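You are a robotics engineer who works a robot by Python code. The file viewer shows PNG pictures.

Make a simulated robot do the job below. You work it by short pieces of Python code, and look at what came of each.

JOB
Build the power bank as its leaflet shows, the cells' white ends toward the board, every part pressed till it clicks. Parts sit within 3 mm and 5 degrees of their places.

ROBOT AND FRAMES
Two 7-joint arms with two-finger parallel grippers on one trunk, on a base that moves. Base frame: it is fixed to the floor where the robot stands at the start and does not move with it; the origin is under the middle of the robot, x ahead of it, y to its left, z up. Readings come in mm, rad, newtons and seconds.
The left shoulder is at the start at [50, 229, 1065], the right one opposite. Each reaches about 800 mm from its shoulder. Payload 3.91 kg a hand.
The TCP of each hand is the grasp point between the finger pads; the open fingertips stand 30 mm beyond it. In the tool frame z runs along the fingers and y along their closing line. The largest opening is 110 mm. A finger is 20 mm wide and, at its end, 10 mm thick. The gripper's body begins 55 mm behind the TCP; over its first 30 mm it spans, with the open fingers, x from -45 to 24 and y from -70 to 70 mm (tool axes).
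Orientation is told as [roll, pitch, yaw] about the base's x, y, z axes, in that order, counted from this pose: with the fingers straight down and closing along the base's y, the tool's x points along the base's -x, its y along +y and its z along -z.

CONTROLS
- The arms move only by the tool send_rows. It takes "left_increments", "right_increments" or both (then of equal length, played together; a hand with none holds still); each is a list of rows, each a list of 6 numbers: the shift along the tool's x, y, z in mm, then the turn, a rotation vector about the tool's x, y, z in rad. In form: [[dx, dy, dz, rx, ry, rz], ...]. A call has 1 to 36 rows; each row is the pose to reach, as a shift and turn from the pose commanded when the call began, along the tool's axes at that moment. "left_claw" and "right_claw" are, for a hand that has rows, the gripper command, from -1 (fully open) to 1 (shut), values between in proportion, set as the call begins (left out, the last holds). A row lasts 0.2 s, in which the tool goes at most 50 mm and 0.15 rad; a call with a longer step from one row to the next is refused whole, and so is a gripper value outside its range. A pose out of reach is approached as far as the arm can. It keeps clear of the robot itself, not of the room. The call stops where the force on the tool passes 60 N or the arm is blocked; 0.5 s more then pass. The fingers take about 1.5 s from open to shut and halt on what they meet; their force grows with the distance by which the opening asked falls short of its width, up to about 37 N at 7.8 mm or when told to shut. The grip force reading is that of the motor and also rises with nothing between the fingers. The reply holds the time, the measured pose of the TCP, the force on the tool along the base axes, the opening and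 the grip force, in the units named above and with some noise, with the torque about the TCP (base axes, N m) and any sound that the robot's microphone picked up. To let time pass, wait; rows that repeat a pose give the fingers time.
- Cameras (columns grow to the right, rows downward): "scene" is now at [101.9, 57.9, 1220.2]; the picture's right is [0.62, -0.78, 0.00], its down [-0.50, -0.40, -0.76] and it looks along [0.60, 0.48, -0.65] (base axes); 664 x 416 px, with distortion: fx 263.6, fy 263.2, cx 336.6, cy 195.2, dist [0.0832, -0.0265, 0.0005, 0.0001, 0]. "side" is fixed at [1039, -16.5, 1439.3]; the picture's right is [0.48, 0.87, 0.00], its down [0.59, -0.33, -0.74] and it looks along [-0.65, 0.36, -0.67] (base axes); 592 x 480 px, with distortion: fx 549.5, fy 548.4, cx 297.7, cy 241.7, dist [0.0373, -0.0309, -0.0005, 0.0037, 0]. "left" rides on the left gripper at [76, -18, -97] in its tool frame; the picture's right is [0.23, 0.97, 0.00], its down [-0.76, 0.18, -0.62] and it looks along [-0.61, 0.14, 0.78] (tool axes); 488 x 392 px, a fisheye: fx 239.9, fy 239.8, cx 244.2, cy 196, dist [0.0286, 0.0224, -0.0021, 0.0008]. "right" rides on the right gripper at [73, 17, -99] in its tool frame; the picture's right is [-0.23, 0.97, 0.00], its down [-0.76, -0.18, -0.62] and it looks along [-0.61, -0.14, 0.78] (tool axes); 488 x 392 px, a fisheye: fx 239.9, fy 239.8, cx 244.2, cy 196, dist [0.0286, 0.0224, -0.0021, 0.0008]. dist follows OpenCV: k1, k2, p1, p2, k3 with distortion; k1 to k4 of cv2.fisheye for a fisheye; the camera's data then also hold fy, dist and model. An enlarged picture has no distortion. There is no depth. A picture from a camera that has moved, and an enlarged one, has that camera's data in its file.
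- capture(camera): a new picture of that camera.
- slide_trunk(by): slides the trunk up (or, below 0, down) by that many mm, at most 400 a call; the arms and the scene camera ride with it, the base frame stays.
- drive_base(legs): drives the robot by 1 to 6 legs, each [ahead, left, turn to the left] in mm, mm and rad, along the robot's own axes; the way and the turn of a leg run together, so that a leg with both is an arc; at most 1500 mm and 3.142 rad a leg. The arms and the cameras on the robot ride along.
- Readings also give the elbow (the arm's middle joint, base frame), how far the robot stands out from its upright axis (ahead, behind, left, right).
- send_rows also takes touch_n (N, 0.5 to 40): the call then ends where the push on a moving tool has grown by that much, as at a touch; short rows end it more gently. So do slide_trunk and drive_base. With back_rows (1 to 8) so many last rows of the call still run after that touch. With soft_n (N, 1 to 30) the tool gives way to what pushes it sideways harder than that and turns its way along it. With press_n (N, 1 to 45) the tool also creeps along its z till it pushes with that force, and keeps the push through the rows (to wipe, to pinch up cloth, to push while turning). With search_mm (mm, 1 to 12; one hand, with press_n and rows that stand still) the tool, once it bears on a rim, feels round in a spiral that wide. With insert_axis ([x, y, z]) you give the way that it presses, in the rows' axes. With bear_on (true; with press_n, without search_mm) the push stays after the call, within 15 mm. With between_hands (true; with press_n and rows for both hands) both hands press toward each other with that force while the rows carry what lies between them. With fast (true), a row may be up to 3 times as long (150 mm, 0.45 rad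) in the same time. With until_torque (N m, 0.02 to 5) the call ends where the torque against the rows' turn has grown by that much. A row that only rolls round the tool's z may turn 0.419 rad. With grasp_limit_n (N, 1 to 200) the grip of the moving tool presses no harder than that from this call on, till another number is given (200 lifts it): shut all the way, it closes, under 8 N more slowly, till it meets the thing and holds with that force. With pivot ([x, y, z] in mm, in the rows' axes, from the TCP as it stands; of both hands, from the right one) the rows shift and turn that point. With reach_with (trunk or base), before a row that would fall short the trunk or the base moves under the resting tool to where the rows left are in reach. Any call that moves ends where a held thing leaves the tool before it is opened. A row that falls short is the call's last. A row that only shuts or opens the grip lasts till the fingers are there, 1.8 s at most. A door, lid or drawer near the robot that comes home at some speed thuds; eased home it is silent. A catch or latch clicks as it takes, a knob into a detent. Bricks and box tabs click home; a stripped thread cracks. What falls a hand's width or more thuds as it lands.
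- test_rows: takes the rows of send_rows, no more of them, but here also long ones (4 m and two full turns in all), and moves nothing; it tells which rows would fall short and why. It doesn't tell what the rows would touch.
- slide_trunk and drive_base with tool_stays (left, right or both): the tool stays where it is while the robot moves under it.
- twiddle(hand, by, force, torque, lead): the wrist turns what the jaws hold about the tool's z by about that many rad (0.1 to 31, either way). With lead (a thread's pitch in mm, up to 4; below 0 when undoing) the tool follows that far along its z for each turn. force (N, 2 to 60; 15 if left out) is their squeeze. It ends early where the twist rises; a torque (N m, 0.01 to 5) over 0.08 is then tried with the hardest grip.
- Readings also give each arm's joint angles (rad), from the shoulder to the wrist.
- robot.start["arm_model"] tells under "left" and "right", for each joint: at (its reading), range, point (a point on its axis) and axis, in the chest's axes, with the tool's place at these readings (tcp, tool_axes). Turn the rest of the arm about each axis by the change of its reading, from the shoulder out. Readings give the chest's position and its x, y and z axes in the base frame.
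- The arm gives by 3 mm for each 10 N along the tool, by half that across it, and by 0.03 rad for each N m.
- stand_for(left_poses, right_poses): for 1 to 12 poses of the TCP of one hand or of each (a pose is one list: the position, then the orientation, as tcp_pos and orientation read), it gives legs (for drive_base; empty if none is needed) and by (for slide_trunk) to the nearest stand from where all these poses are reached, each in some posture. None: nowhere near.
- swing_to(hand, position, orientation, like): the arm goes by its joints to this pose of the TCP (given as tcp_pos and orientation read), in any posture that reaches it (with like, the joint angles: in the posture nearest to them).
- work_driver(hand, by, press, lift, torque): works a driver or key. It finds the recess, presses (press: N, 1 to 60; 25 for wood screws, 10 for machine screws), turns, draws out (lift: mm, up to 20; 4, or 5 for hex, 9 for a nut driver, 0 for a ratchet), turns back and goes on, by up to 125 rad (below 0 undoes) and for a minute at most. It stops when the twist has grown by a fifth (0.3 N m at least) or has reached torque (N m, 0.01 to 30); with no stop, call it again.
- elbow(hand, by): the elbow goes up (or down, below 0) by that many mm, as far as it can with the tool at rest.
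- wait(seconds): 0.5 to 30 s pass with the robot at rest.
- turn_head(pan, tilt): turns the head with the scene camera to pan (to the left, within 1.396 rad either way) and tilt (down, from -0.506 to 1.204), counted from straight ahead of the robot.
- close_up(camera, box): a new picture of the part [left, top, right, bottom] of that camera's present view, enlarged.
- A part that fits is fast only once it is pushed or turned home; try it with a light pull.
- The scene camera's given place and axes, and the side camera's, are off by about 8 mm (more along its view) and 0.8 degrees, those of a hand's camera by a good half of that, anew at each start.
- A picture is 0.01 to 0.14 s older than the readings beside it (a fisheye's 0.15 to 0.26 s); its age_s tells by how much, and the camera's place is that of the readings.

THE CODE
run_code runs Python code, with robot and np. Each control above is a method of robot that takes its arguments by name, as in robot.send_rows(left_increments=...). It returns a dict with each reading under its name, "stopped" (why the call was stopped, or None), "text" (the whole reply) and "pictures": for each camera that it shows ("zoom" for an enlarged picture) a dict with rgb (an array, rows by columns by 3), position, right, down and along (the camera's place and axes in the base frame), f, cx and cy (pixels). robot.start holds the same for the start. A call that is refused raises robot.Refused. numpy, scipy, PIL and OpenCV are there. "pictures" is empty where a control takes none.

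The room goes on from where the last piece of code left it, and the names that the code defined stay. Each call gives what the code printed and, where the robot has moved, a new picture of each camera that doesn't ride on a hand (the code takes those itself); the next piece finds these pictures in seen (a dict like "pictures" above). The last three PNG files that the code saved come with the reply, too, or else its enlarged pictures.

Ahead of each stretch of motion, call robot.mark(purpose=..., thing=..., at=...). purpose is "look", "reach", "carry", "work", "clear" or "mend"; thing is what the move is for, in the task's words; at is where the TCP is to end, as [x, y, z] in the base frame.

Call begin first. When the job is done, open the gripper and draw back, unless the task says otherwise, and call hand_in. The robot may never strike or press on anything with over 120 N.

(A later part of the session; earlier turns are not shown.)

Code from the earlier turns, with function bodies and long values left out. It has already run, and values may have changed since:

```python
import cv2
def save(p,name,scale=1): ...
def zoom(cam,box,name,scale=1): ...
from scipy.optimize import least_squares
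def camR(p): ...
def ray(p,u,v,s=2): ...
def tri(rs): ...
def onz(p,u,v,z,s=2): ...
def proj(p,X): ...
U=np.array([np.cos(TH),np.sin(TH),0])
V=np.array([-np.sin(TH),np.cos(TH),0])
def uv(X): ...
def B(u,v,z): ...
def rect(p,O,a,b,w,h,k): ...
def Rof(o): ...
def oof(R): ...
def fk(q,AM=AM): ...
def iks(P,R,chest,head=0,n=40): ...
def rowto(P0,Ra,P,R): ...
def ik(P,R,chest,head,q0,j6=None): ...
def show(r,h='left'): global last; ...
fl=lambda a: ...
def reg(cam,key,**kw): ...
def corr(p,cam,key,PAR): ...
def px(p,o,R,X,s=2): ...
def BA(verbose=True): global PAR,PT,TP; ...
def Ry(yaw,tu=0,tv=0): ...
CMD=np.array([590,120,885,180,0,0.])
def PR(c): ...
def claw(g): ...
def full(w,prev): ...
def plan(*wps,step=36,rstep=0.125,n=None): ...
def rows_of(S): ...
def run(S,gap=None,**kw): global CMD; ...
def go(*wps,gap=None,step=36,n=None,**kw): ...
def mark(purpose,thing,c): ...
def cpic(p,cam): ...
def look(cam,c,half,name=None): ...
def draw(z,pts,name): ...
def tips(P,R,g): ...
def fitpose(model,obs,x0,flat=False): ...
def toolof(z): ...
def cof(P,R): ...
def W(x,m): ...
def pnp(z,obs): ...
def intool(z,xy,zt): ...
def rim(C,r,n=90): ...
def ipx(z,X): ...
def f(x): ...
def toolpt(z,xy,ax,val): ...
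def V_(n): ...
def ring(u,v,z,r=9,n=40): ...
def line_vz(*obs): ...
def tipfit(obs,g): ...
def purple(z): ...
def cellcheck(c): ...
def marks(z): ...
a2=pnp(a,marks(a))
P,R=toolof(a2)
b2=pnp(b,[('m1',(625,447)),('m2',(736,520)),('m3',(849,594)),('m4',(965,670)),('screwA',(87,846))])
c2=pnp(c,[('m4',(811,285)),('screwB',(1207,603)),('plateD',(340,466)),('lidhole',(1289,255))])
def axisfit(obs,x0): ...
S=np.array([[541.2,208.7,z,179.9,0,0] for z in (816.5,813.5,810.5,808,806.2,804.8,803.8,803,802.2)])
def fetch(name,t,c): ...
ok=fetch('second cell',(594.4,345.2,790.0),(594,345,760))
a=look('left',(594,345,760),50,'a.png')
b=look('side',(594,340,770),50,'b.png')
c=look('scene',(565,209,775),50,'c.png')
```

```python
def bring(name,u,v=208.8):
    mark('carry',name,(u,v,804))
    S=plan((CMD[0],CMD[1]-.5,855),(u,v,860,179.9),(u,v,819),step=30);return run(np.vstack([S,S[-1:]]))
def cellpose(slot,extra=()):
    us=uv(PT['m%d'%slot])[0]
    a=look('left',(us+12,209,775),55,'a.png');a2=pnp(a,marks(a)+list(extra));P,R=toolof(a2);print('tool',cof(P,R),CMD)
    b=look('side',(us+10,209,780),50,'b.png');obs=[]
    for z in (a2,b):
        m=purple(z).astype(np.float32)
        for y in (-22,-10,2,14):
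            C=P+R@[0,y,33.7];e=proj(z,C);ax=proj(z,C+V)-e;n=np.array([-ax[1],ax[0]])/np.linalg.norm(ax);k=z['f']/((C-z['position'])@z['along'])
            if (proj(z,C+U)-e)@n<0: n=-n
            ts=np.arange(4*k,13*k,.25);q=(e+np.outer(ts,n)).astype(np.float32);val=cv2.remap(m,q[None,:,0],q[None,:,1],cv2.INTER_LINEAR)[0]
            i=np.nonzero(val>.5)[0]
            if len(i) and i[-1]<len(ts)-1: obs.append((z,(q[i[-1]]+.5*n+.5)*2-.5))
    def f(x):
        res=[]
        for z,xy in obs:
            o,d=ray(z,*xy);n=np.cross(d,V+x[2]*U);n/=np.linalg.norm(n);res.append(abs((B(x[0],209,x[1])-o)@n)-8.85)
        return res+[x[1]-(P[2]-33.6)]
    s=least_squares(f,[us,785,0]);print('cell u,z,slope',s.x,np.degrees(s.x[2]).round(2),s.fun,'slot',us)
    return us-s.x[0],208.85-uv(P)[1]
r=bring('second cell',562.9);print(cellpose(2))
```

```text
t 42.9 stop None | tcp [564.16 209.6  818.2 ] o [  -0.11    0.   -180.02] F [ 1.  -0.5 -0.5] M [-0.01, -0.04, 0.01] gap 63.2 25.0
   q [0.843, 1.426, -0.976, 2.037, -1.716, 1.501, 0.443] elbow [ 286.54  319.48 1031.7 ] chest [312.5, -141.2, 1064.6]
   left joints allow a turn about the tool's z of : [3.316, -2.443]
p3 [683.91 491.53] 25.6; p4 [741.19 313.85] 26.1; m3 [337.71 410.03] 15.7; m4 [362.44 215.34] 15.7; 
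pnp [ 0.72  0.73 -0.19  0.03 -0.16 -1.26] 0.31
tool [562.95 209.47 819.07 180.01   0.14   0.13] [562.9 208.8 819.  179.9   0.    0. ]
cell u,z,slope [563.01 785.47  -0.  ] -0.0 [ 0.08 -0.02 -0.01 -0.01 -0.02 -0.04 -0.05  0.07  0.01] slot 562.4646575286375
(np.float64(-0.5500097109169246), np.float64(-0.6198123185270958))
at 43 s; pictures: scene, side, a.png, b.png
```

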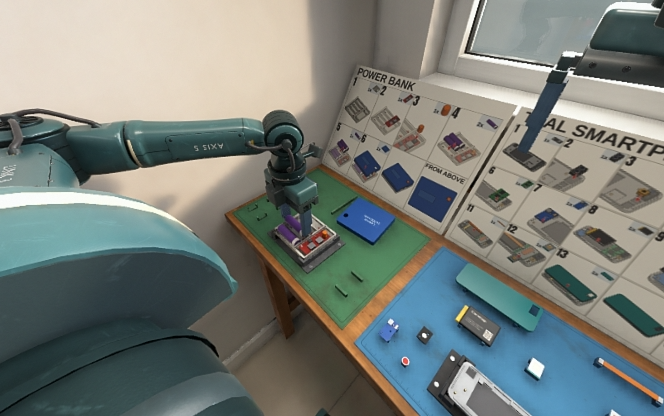

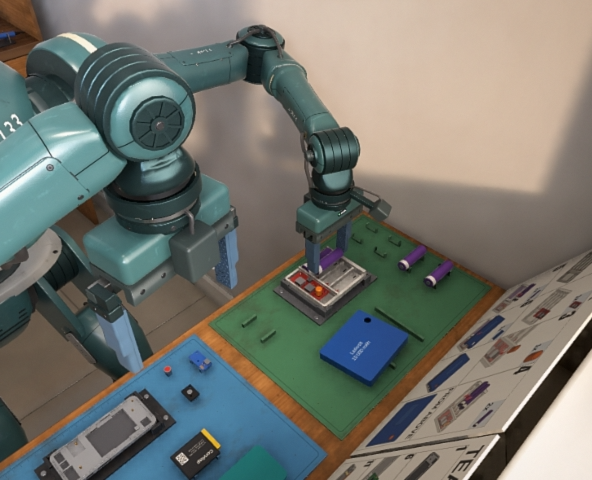

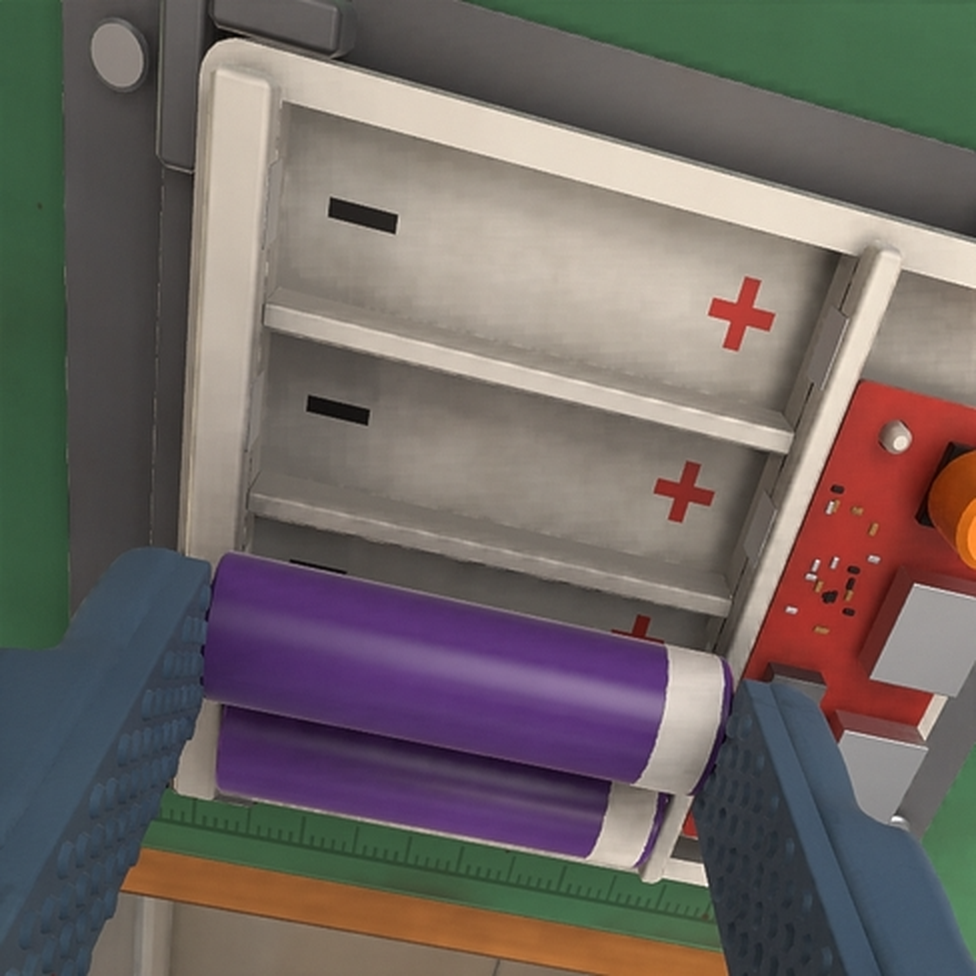

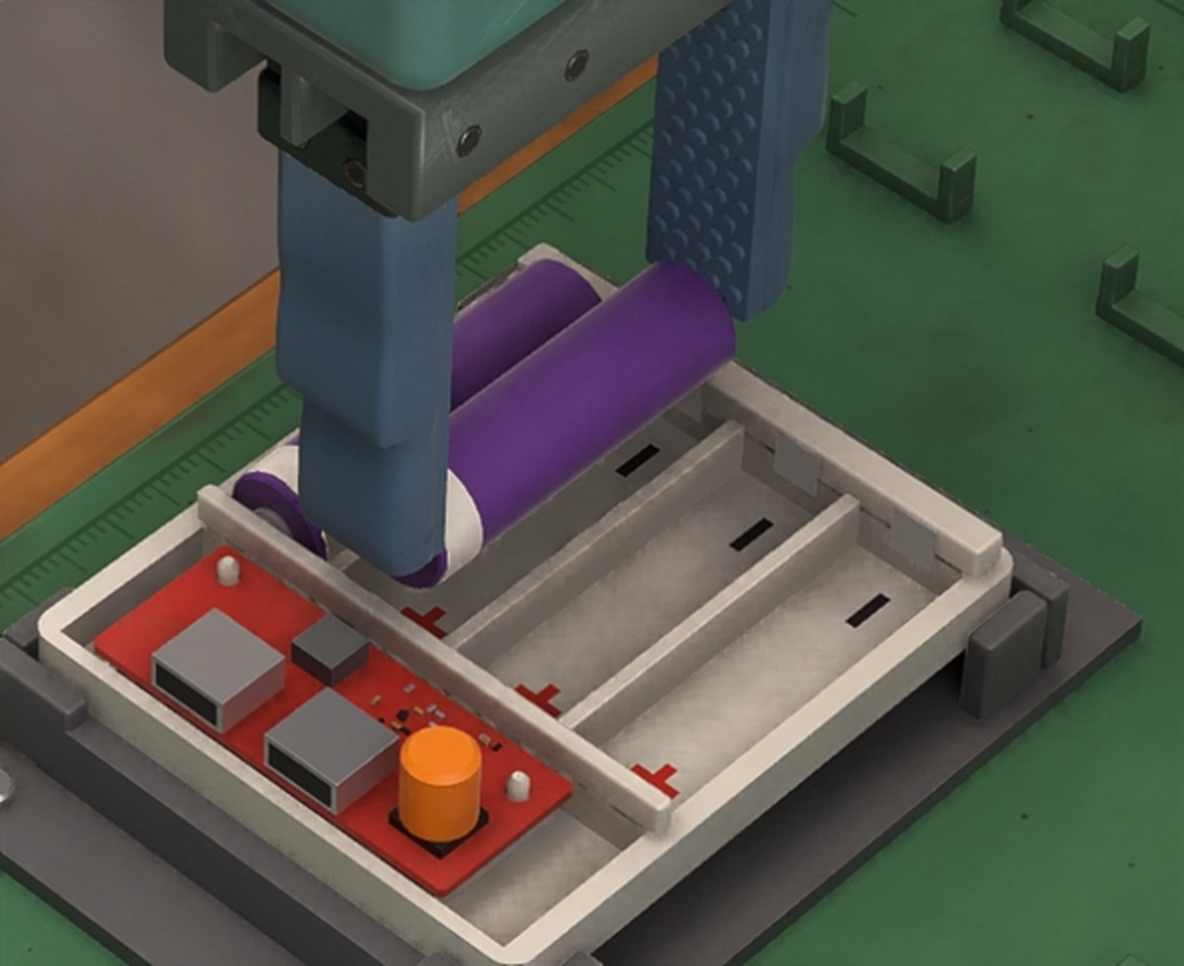

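```python
def seat(name,du,dv):
    u,v=CMD[0]+du,CMD[1]+dv;mark('work',name,(u,v,803))
    r=run(np.array([[u,v,z,CMD[3],0,0] for z in (816.5,813.5,810.5,808,806.2,804.8,803.7,802.8,802)]),touch_n=10)
    return r['stopped'] is None and 'snap' in str(r.get('heard'))
ok=seat('second cell',-0.5,-0.45);print(ok)
if ok:
    ok=fetch('third cell',(648.4,344.8,790.1),(647.5,345,760));print(ok)
a=look('left',(647.5,345,760),50,'a.png')
c=look('scene',(565,209,775),50,'c.png')
```

```text
t 45.1 stop None | tcp [562.49 207.49 804.2 ] o [  -0.11    0.11 -180.02] F [-1.19 -0.48  6.  ] M [-0.03, -0.01, -0.03] gap 63.2 25.1
   q [0.815, 1.419, -0.993, 2.028, -1.742, 1.463, 0.445] elbow [ 286.83  321.16 1033.5 ] chest [312.4, -141.6, 1064.6]
   left joints allow a turn about the tool's z of : [3.316, -2.443]
   heard : snap
True
t 47.9 stop None | tcp [648.66 344.87 790.4 ] o [  -0.11    0.   -180.08] F [-0.21  0.69 -0.4 ] M [-0.02, -0.03, -0.03] gap 75.0 0.0
   q [0.972, 1.18, -0.998, 1.311, -1.784, 1.524, -0.072] elbow [348.72 303.35 997.8 ] chest [312.5, -141.2, 1064.1]
   left joints allow a turn about the tool's z of : [2.793, -3.142]
cell px [216.86 249.1 ] [226.34 253.88]
t 49.2 stop None | tcp [648.79 344.94 790.4 ] o [  -0.11    0.   -180.08] F [-0.34  0.62 -0.2 ] M [0.0, -0.02, 0.0] gap 62.9 21.5
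   q [0.972, 1.18, -0.998, 1.311, -1.784, 1.524, -0.072] elbow [348.72 303.35 997.8 ] chest [312.5, -141.2, 1064.1]
   left_mean force : [-0.21, 0.21, 0.26]
   right_mean force : [0.11, 0.29, -0.22]
   left joints allow a turn about the tool's z of : [2.793, -3.142]
True
at 49 s; pictures: scene, side, a.png, c.png
```

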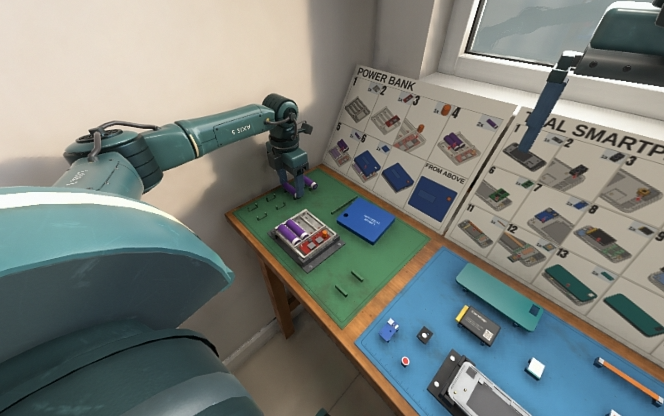

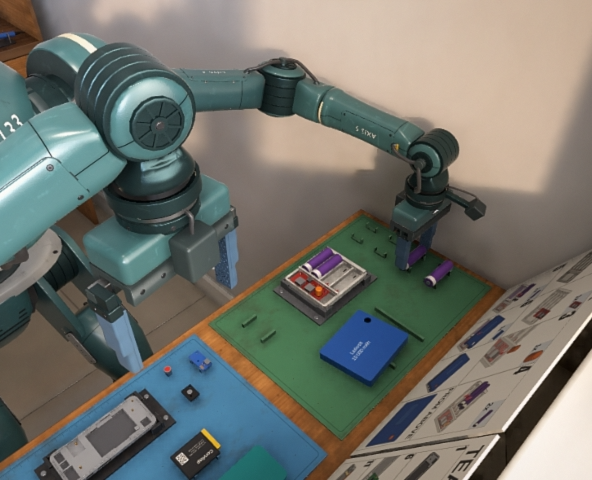

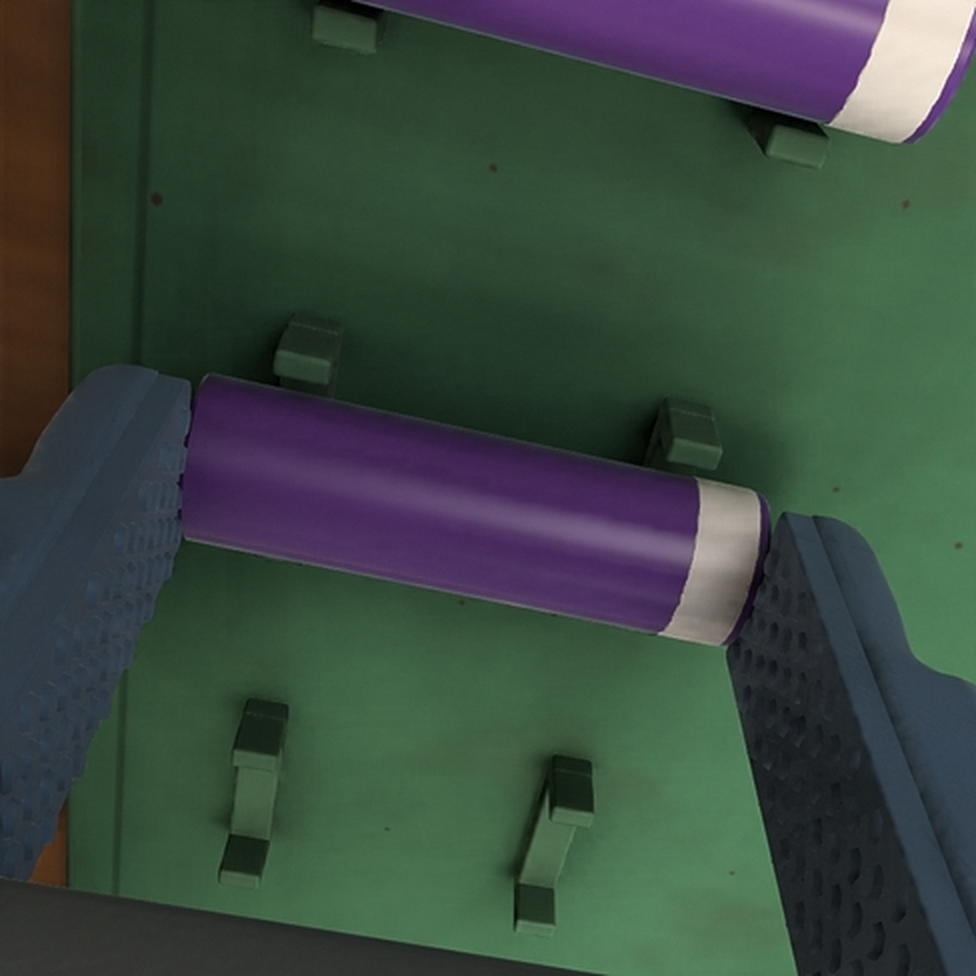

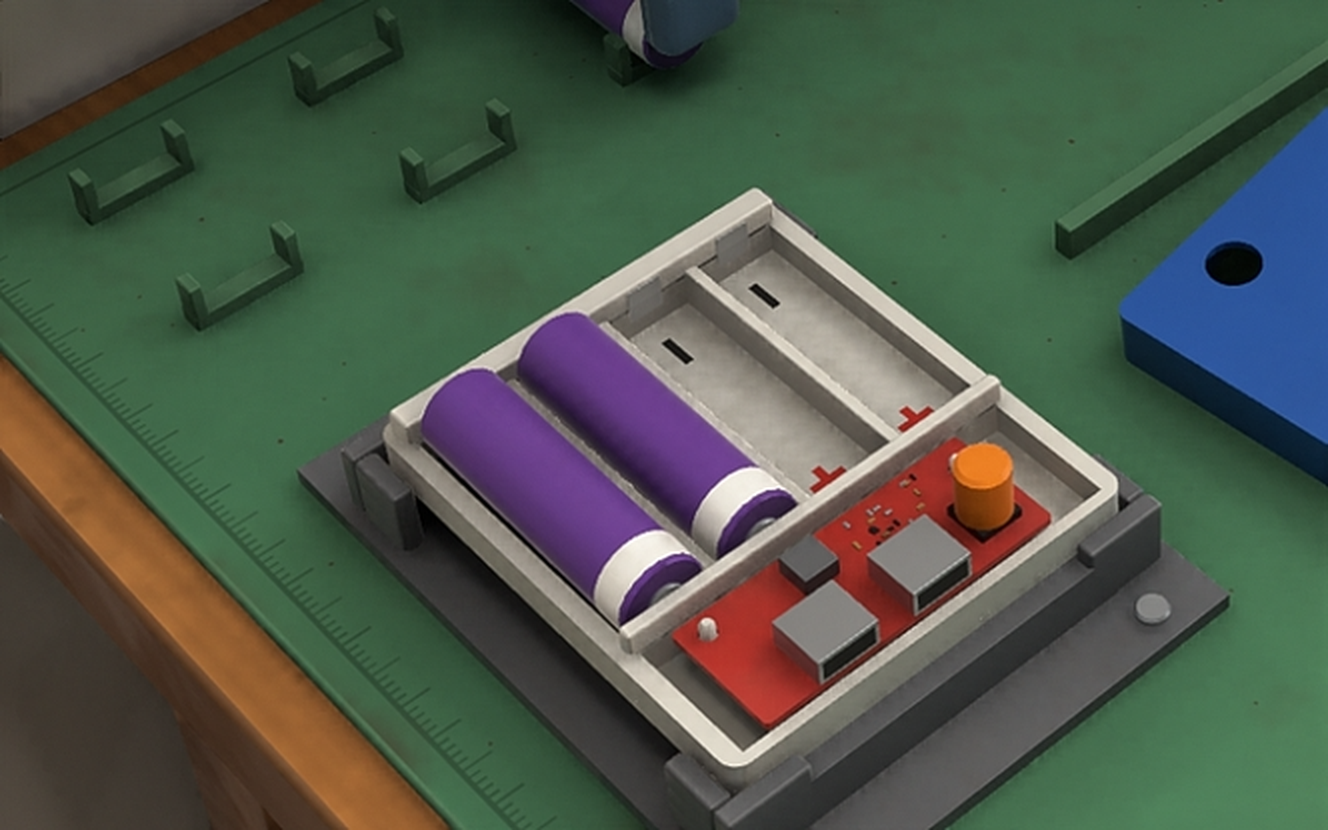

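```python
r=bring('third cell',584.7,208.3);print(cellpose(3))
```

```text
t 51.7 stop None | tcp [585.46 207.57 817.5 ] o [  -0.11    0.   -180.08] F [ 0.25  0.13 -0.4 ] M [-0.01, 0.0, 0.05] gap 62.9 21.9
   q [0.888, 1.351, -0.99, 1.967, -1.733, 1.545, 0.435] elbow [ 305.46  319.29 1021.2 ] chest [312.5, -141.2, 1064.1]
   left joints allow a turn about the tool's z of : [3.316, -2.443]
p4 [686.98 481.32] 25.9; m3 [321.83 560.87] 15.9; m4 [342.14 399.11] 15.6; 
pnp [-0.24  0.52  0.95  0.19  0.12  0.27] 0.27
tool [584.15 208.63 819.37 179.95   0.14   0.19] [584.7 208.3 819.  179.9   0.    0. ]
cell u,z,slope [583.77 785.65   0.  ] 0.2 [-0.14 -0.23 -0.2  -0.17  0.26  0.12  0.13  0.28 -0.12] slot 584.522522872784
(np.float64(0.7487075964290852), np.float64(0.22440503199970863))
at 52 s; pictures: scene, side, a.png, b.png
```

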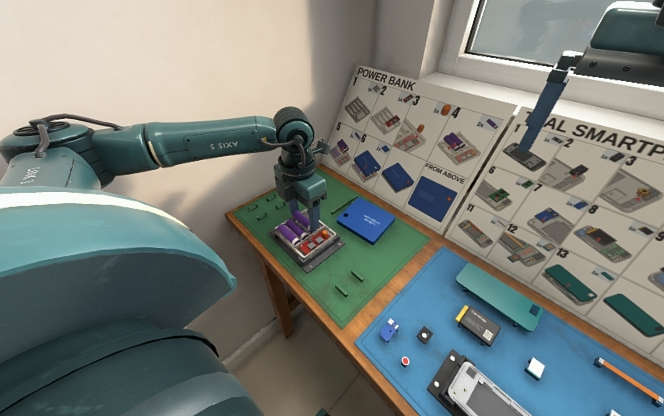

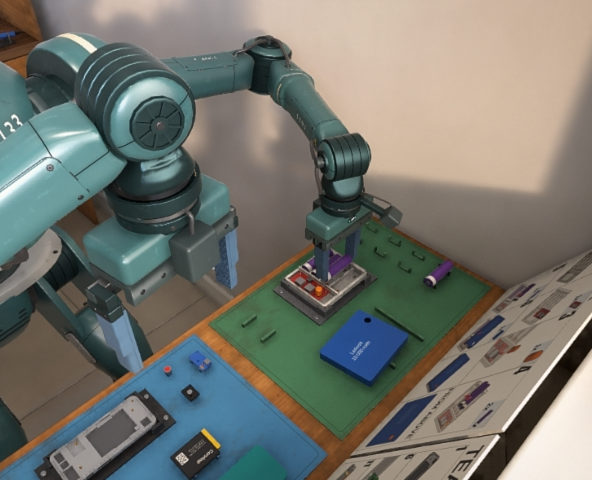

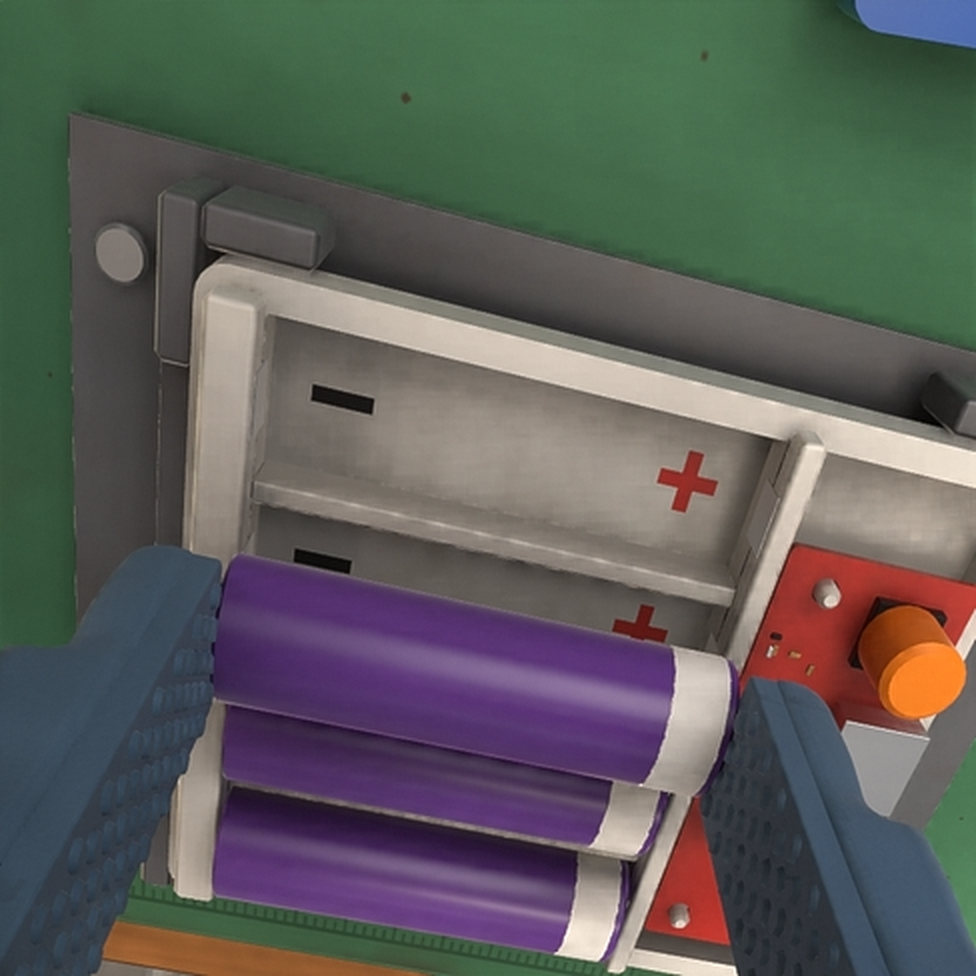

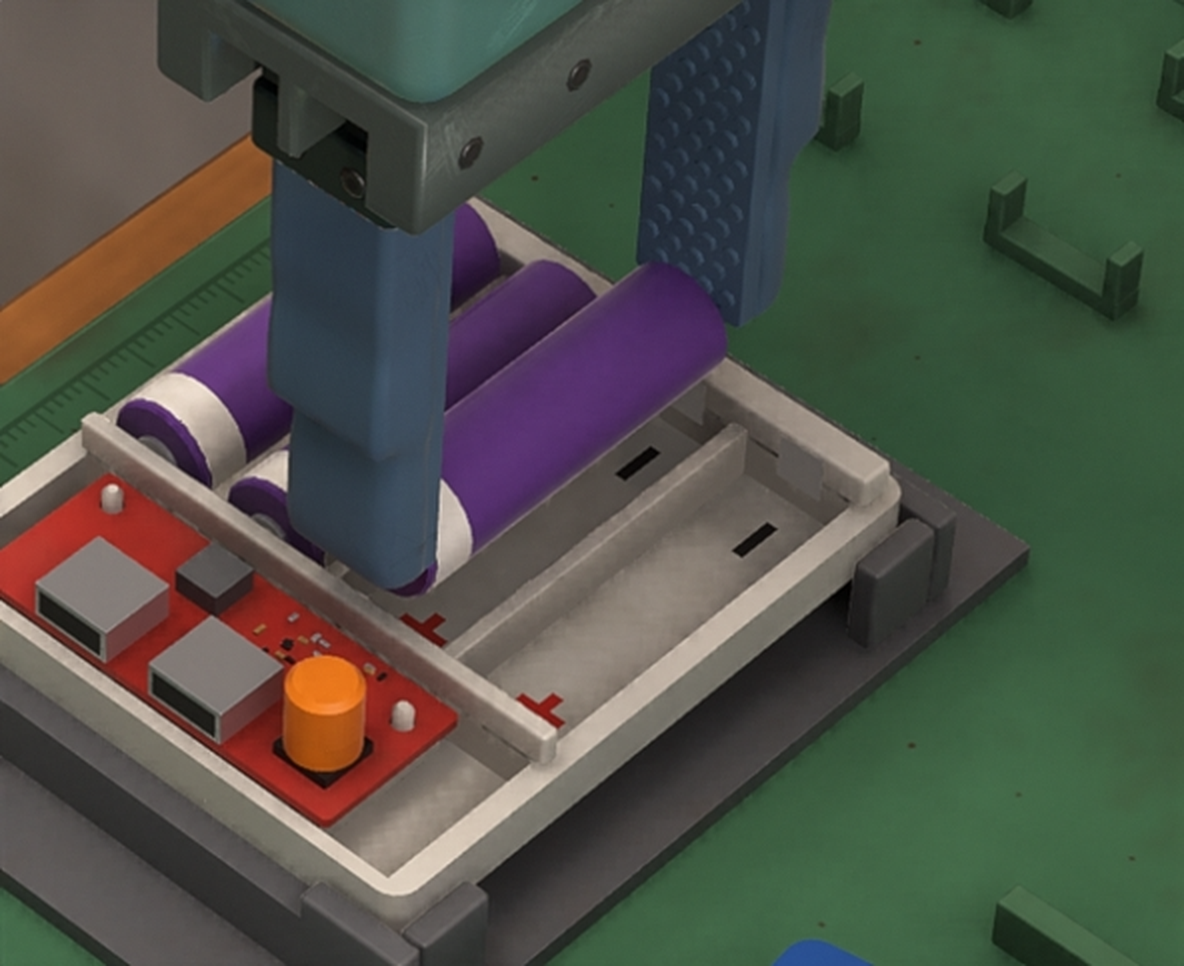

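```python
ok=seat('third cell',0.7,0.2);print(ok)
if ok:
    ok=fetch('fourth cell',(704.8,344.6,790.2),(703.7,345,760));print(ok)
a=look('left',(703.7,345,760),50,'a.png')
c=look('scene',(565,209,775),50,'c.png')
```

```text
t 53.8 stop None | tcp [586.88 208.82 805.6 ] o [  -0.17    0.06 -180.08] F [-1.41 -0.52  5.5 ] M [-0.02, 0.06, 0.01] gap 62.9 22.2
   q [0.864, 1.34, -1.004, 1.951, -1.759, 1.511, 0.431] elbow [ 306.68  314.97 1014.2 ] chest [312.3, -141.6, 1064.1]
   left joints allow a turn about the tool's z of : [3.316, -2.443]
   heard : snap
True
t 56.6 stop None | tcp [705.84 344.62 788.9 ] o [  -0.06   -0.06 -180.08] F [-0.26 -0.86 -0.6 ] M [-0.01, -0.04, -0.01] gap 74.8 0.1
   q [1.082, 0.963, -0.99, 1.025, -1.892, 1.571, -0.162] elbow [412.1 277.9 987.2] chest [312.5, -141.2, 1064.1]
   left joints allow a turn about the tool's z of : [2.793, -3.142]
cell px [220.51 243.71] [233.94 244.53]
t 58.2 stop None | tcp [705.53 343.57 791.5 ] o [  -0.06   -0.06 -180.19] F [-0.08  0.44  0.6 ] M [-0.02, 0.01, 0.01] gap 62.8 21.9
   q [1.084, 0.965, -0.988, 1.028, -1.892, 1.573, -0.162] elbow [412.1 277.9 987.2] chest [312.5, -141.2, 1064.1]
   left_mean force : [-0.21, 0.11, 0.21]
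   right_mean force : [0.05, -0.29, 0.12]
   left joints allow a turn about the tool's z of : [2.793, -3.142]
True
at 58 s; pictures: scene, side, a.png, c.png
```

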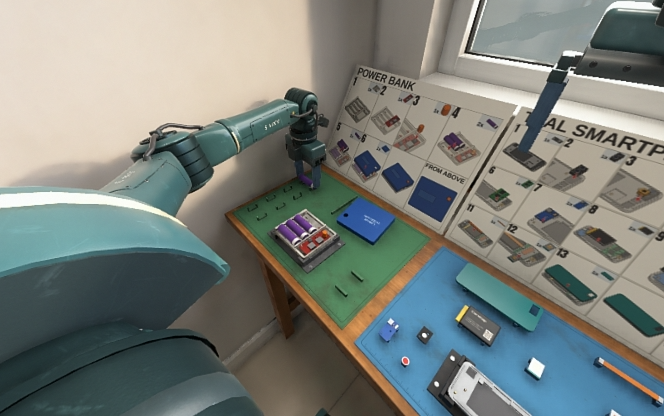

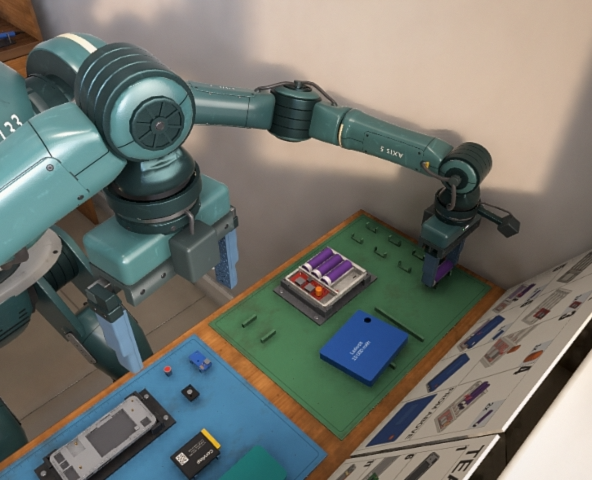

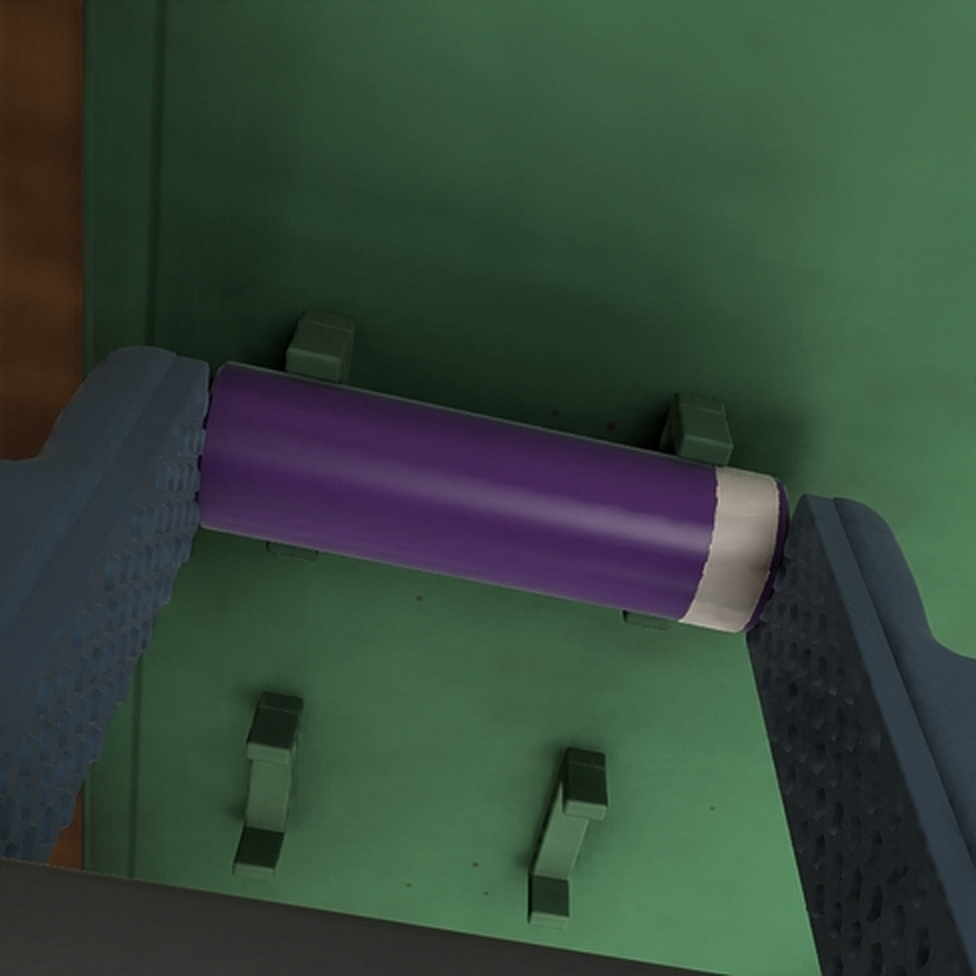

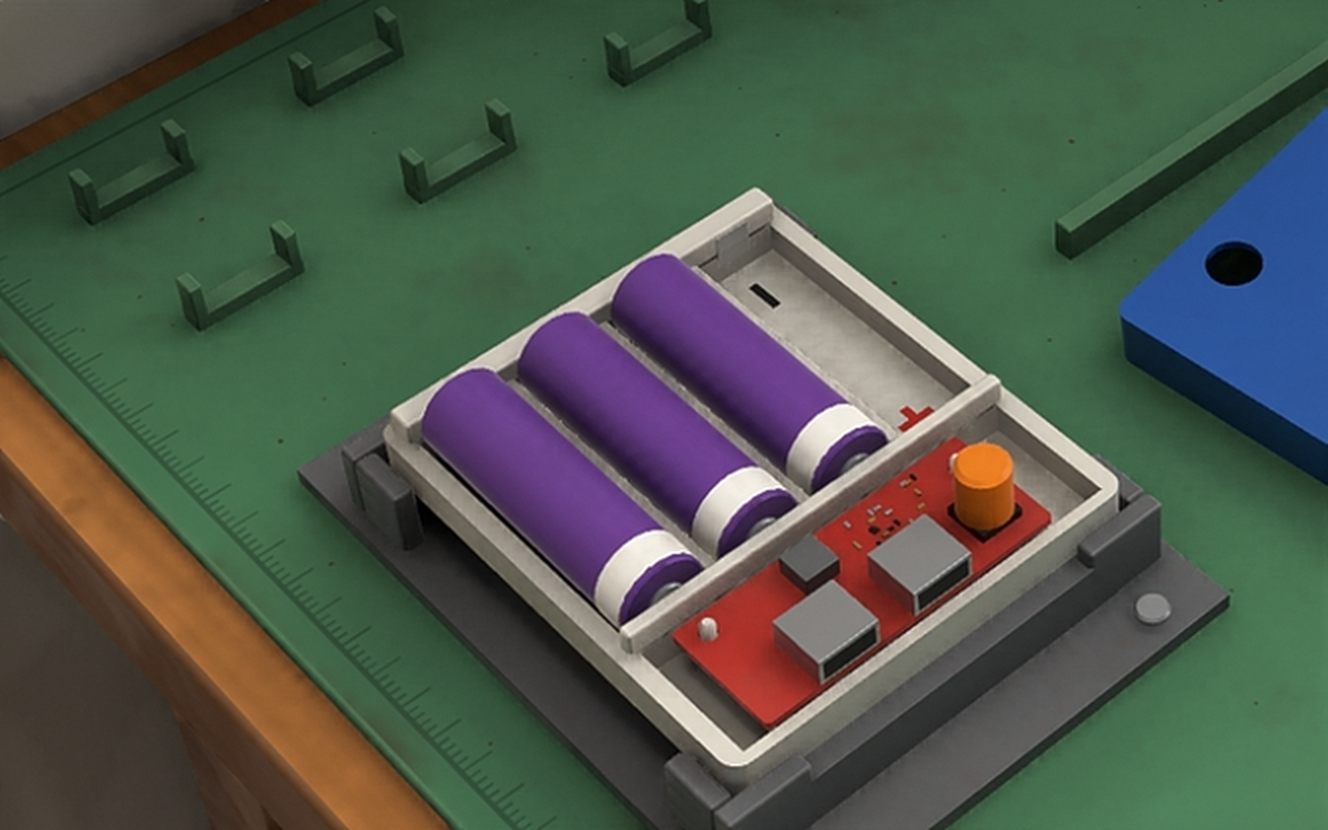

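```python
Ls=look('side',(708,135,760),80,'a.png');Lsc=look('scene',(700,135,760),100,'b.png');Lr=look('right',(690,135,760),100,'c.png')
```

```text
at 58 s; pictures: a.png, b.png, c.png
```

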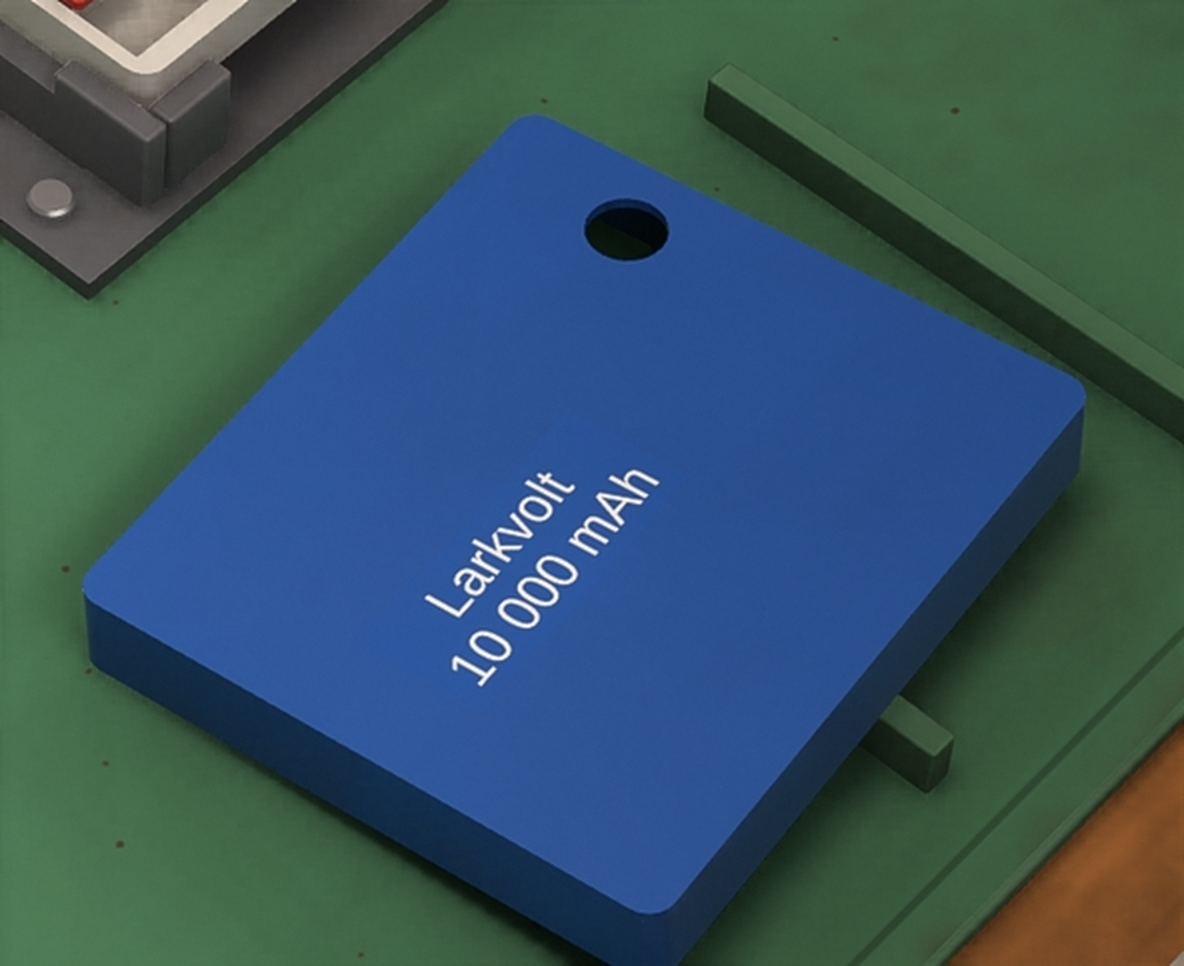

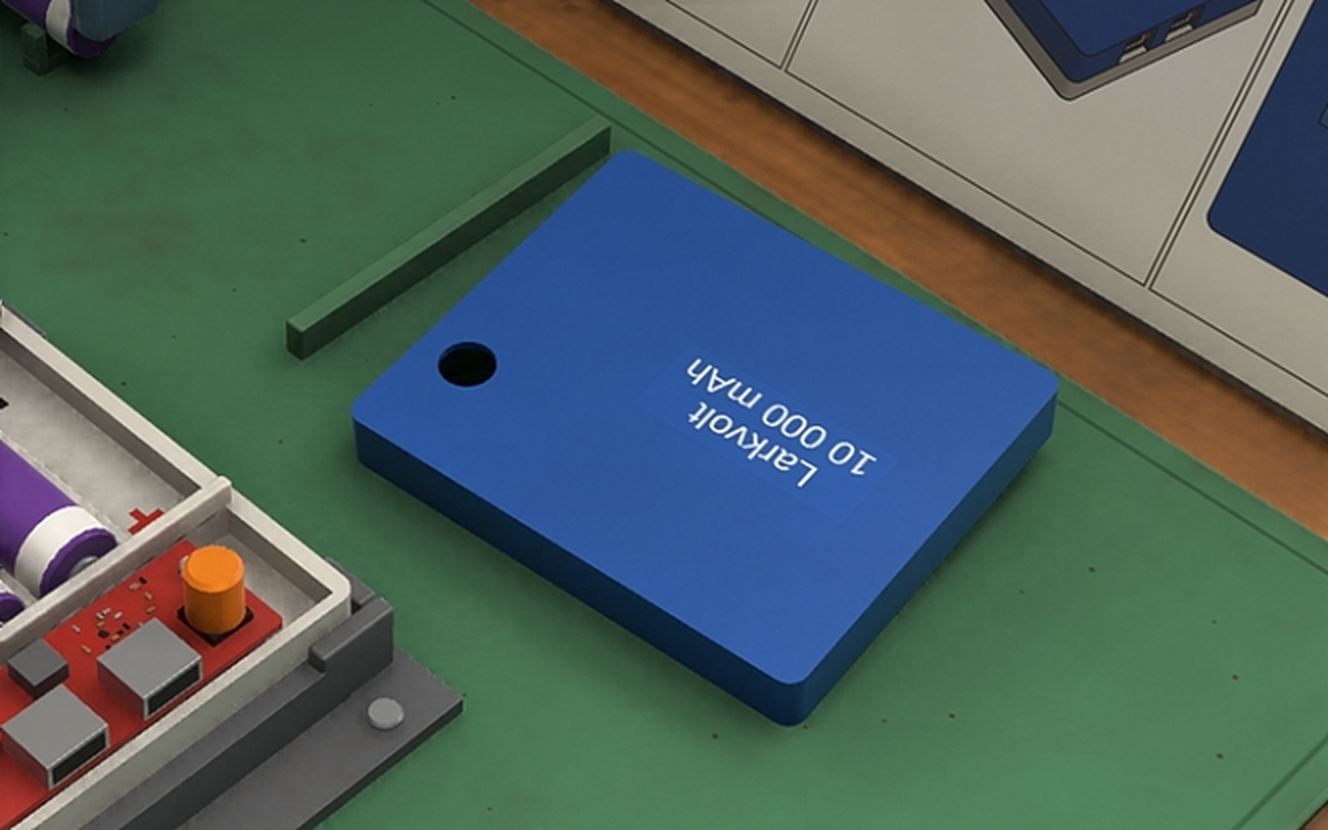

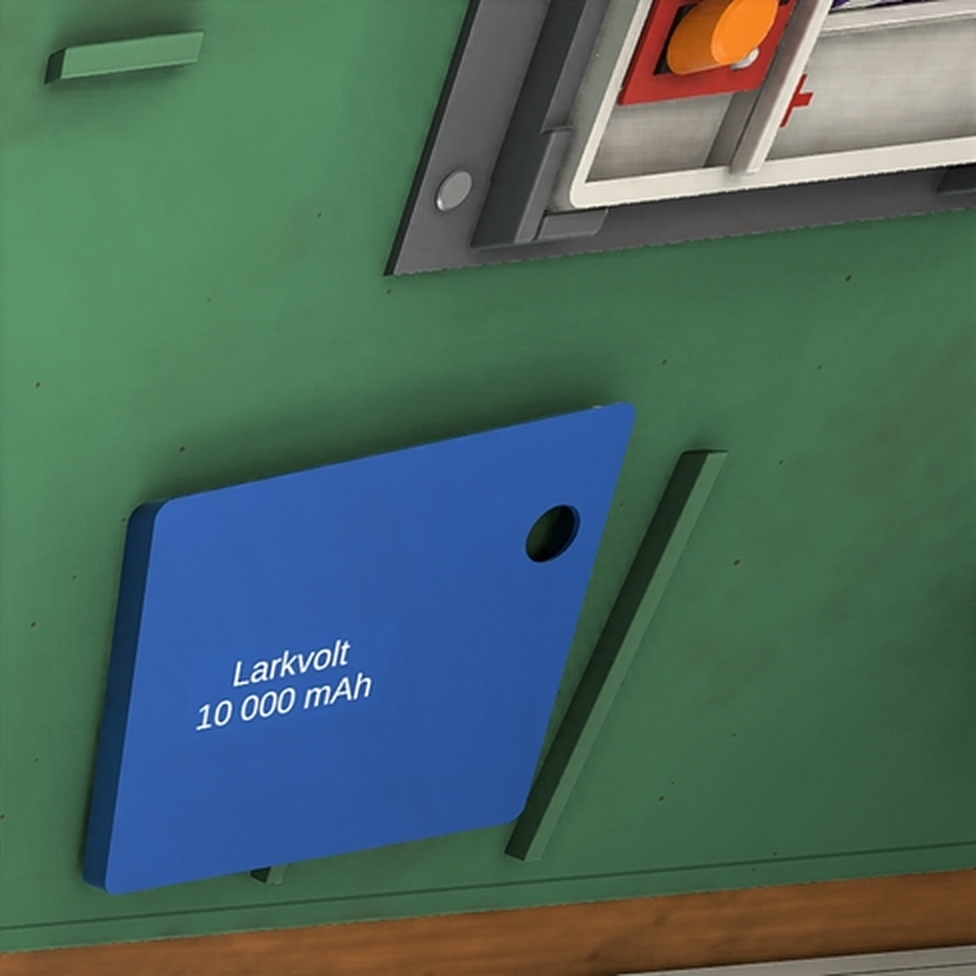

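```python
r=bring('fourth cell',607.3,208.4)
a=look('left',(uv(PT['m4'])[0]+12,209,775),55);draw(a,[PT[k] for k in ('screwC','plateC','m4','p4','pinB')],'a.png')
b=look('side',(616,209,780),50,'b.png');c=look('scene',(600,209,775),50,'c.png')
```

```text
t 60.5 stop None | tcp [606.08 207.82 818.6 ] o [  -0.06   -0.06 -180.08] F [ 0.51 -0.05 -0.7 ] M [-0.02, 0.04, 0.02] gap 62.8 21.5
   q [0.897, 1.271, -0.958, 1.892, -1.761, 1.593, 0.417] elbow [ 324.31  310.37 1005.  ] chest [312.5, -141.1, 1064.1]
   left joints allow a turn about the tool's z of : [3.316, -2.618]
at 61 s; pictures: scene, side, a.png, b.png, c.png
```

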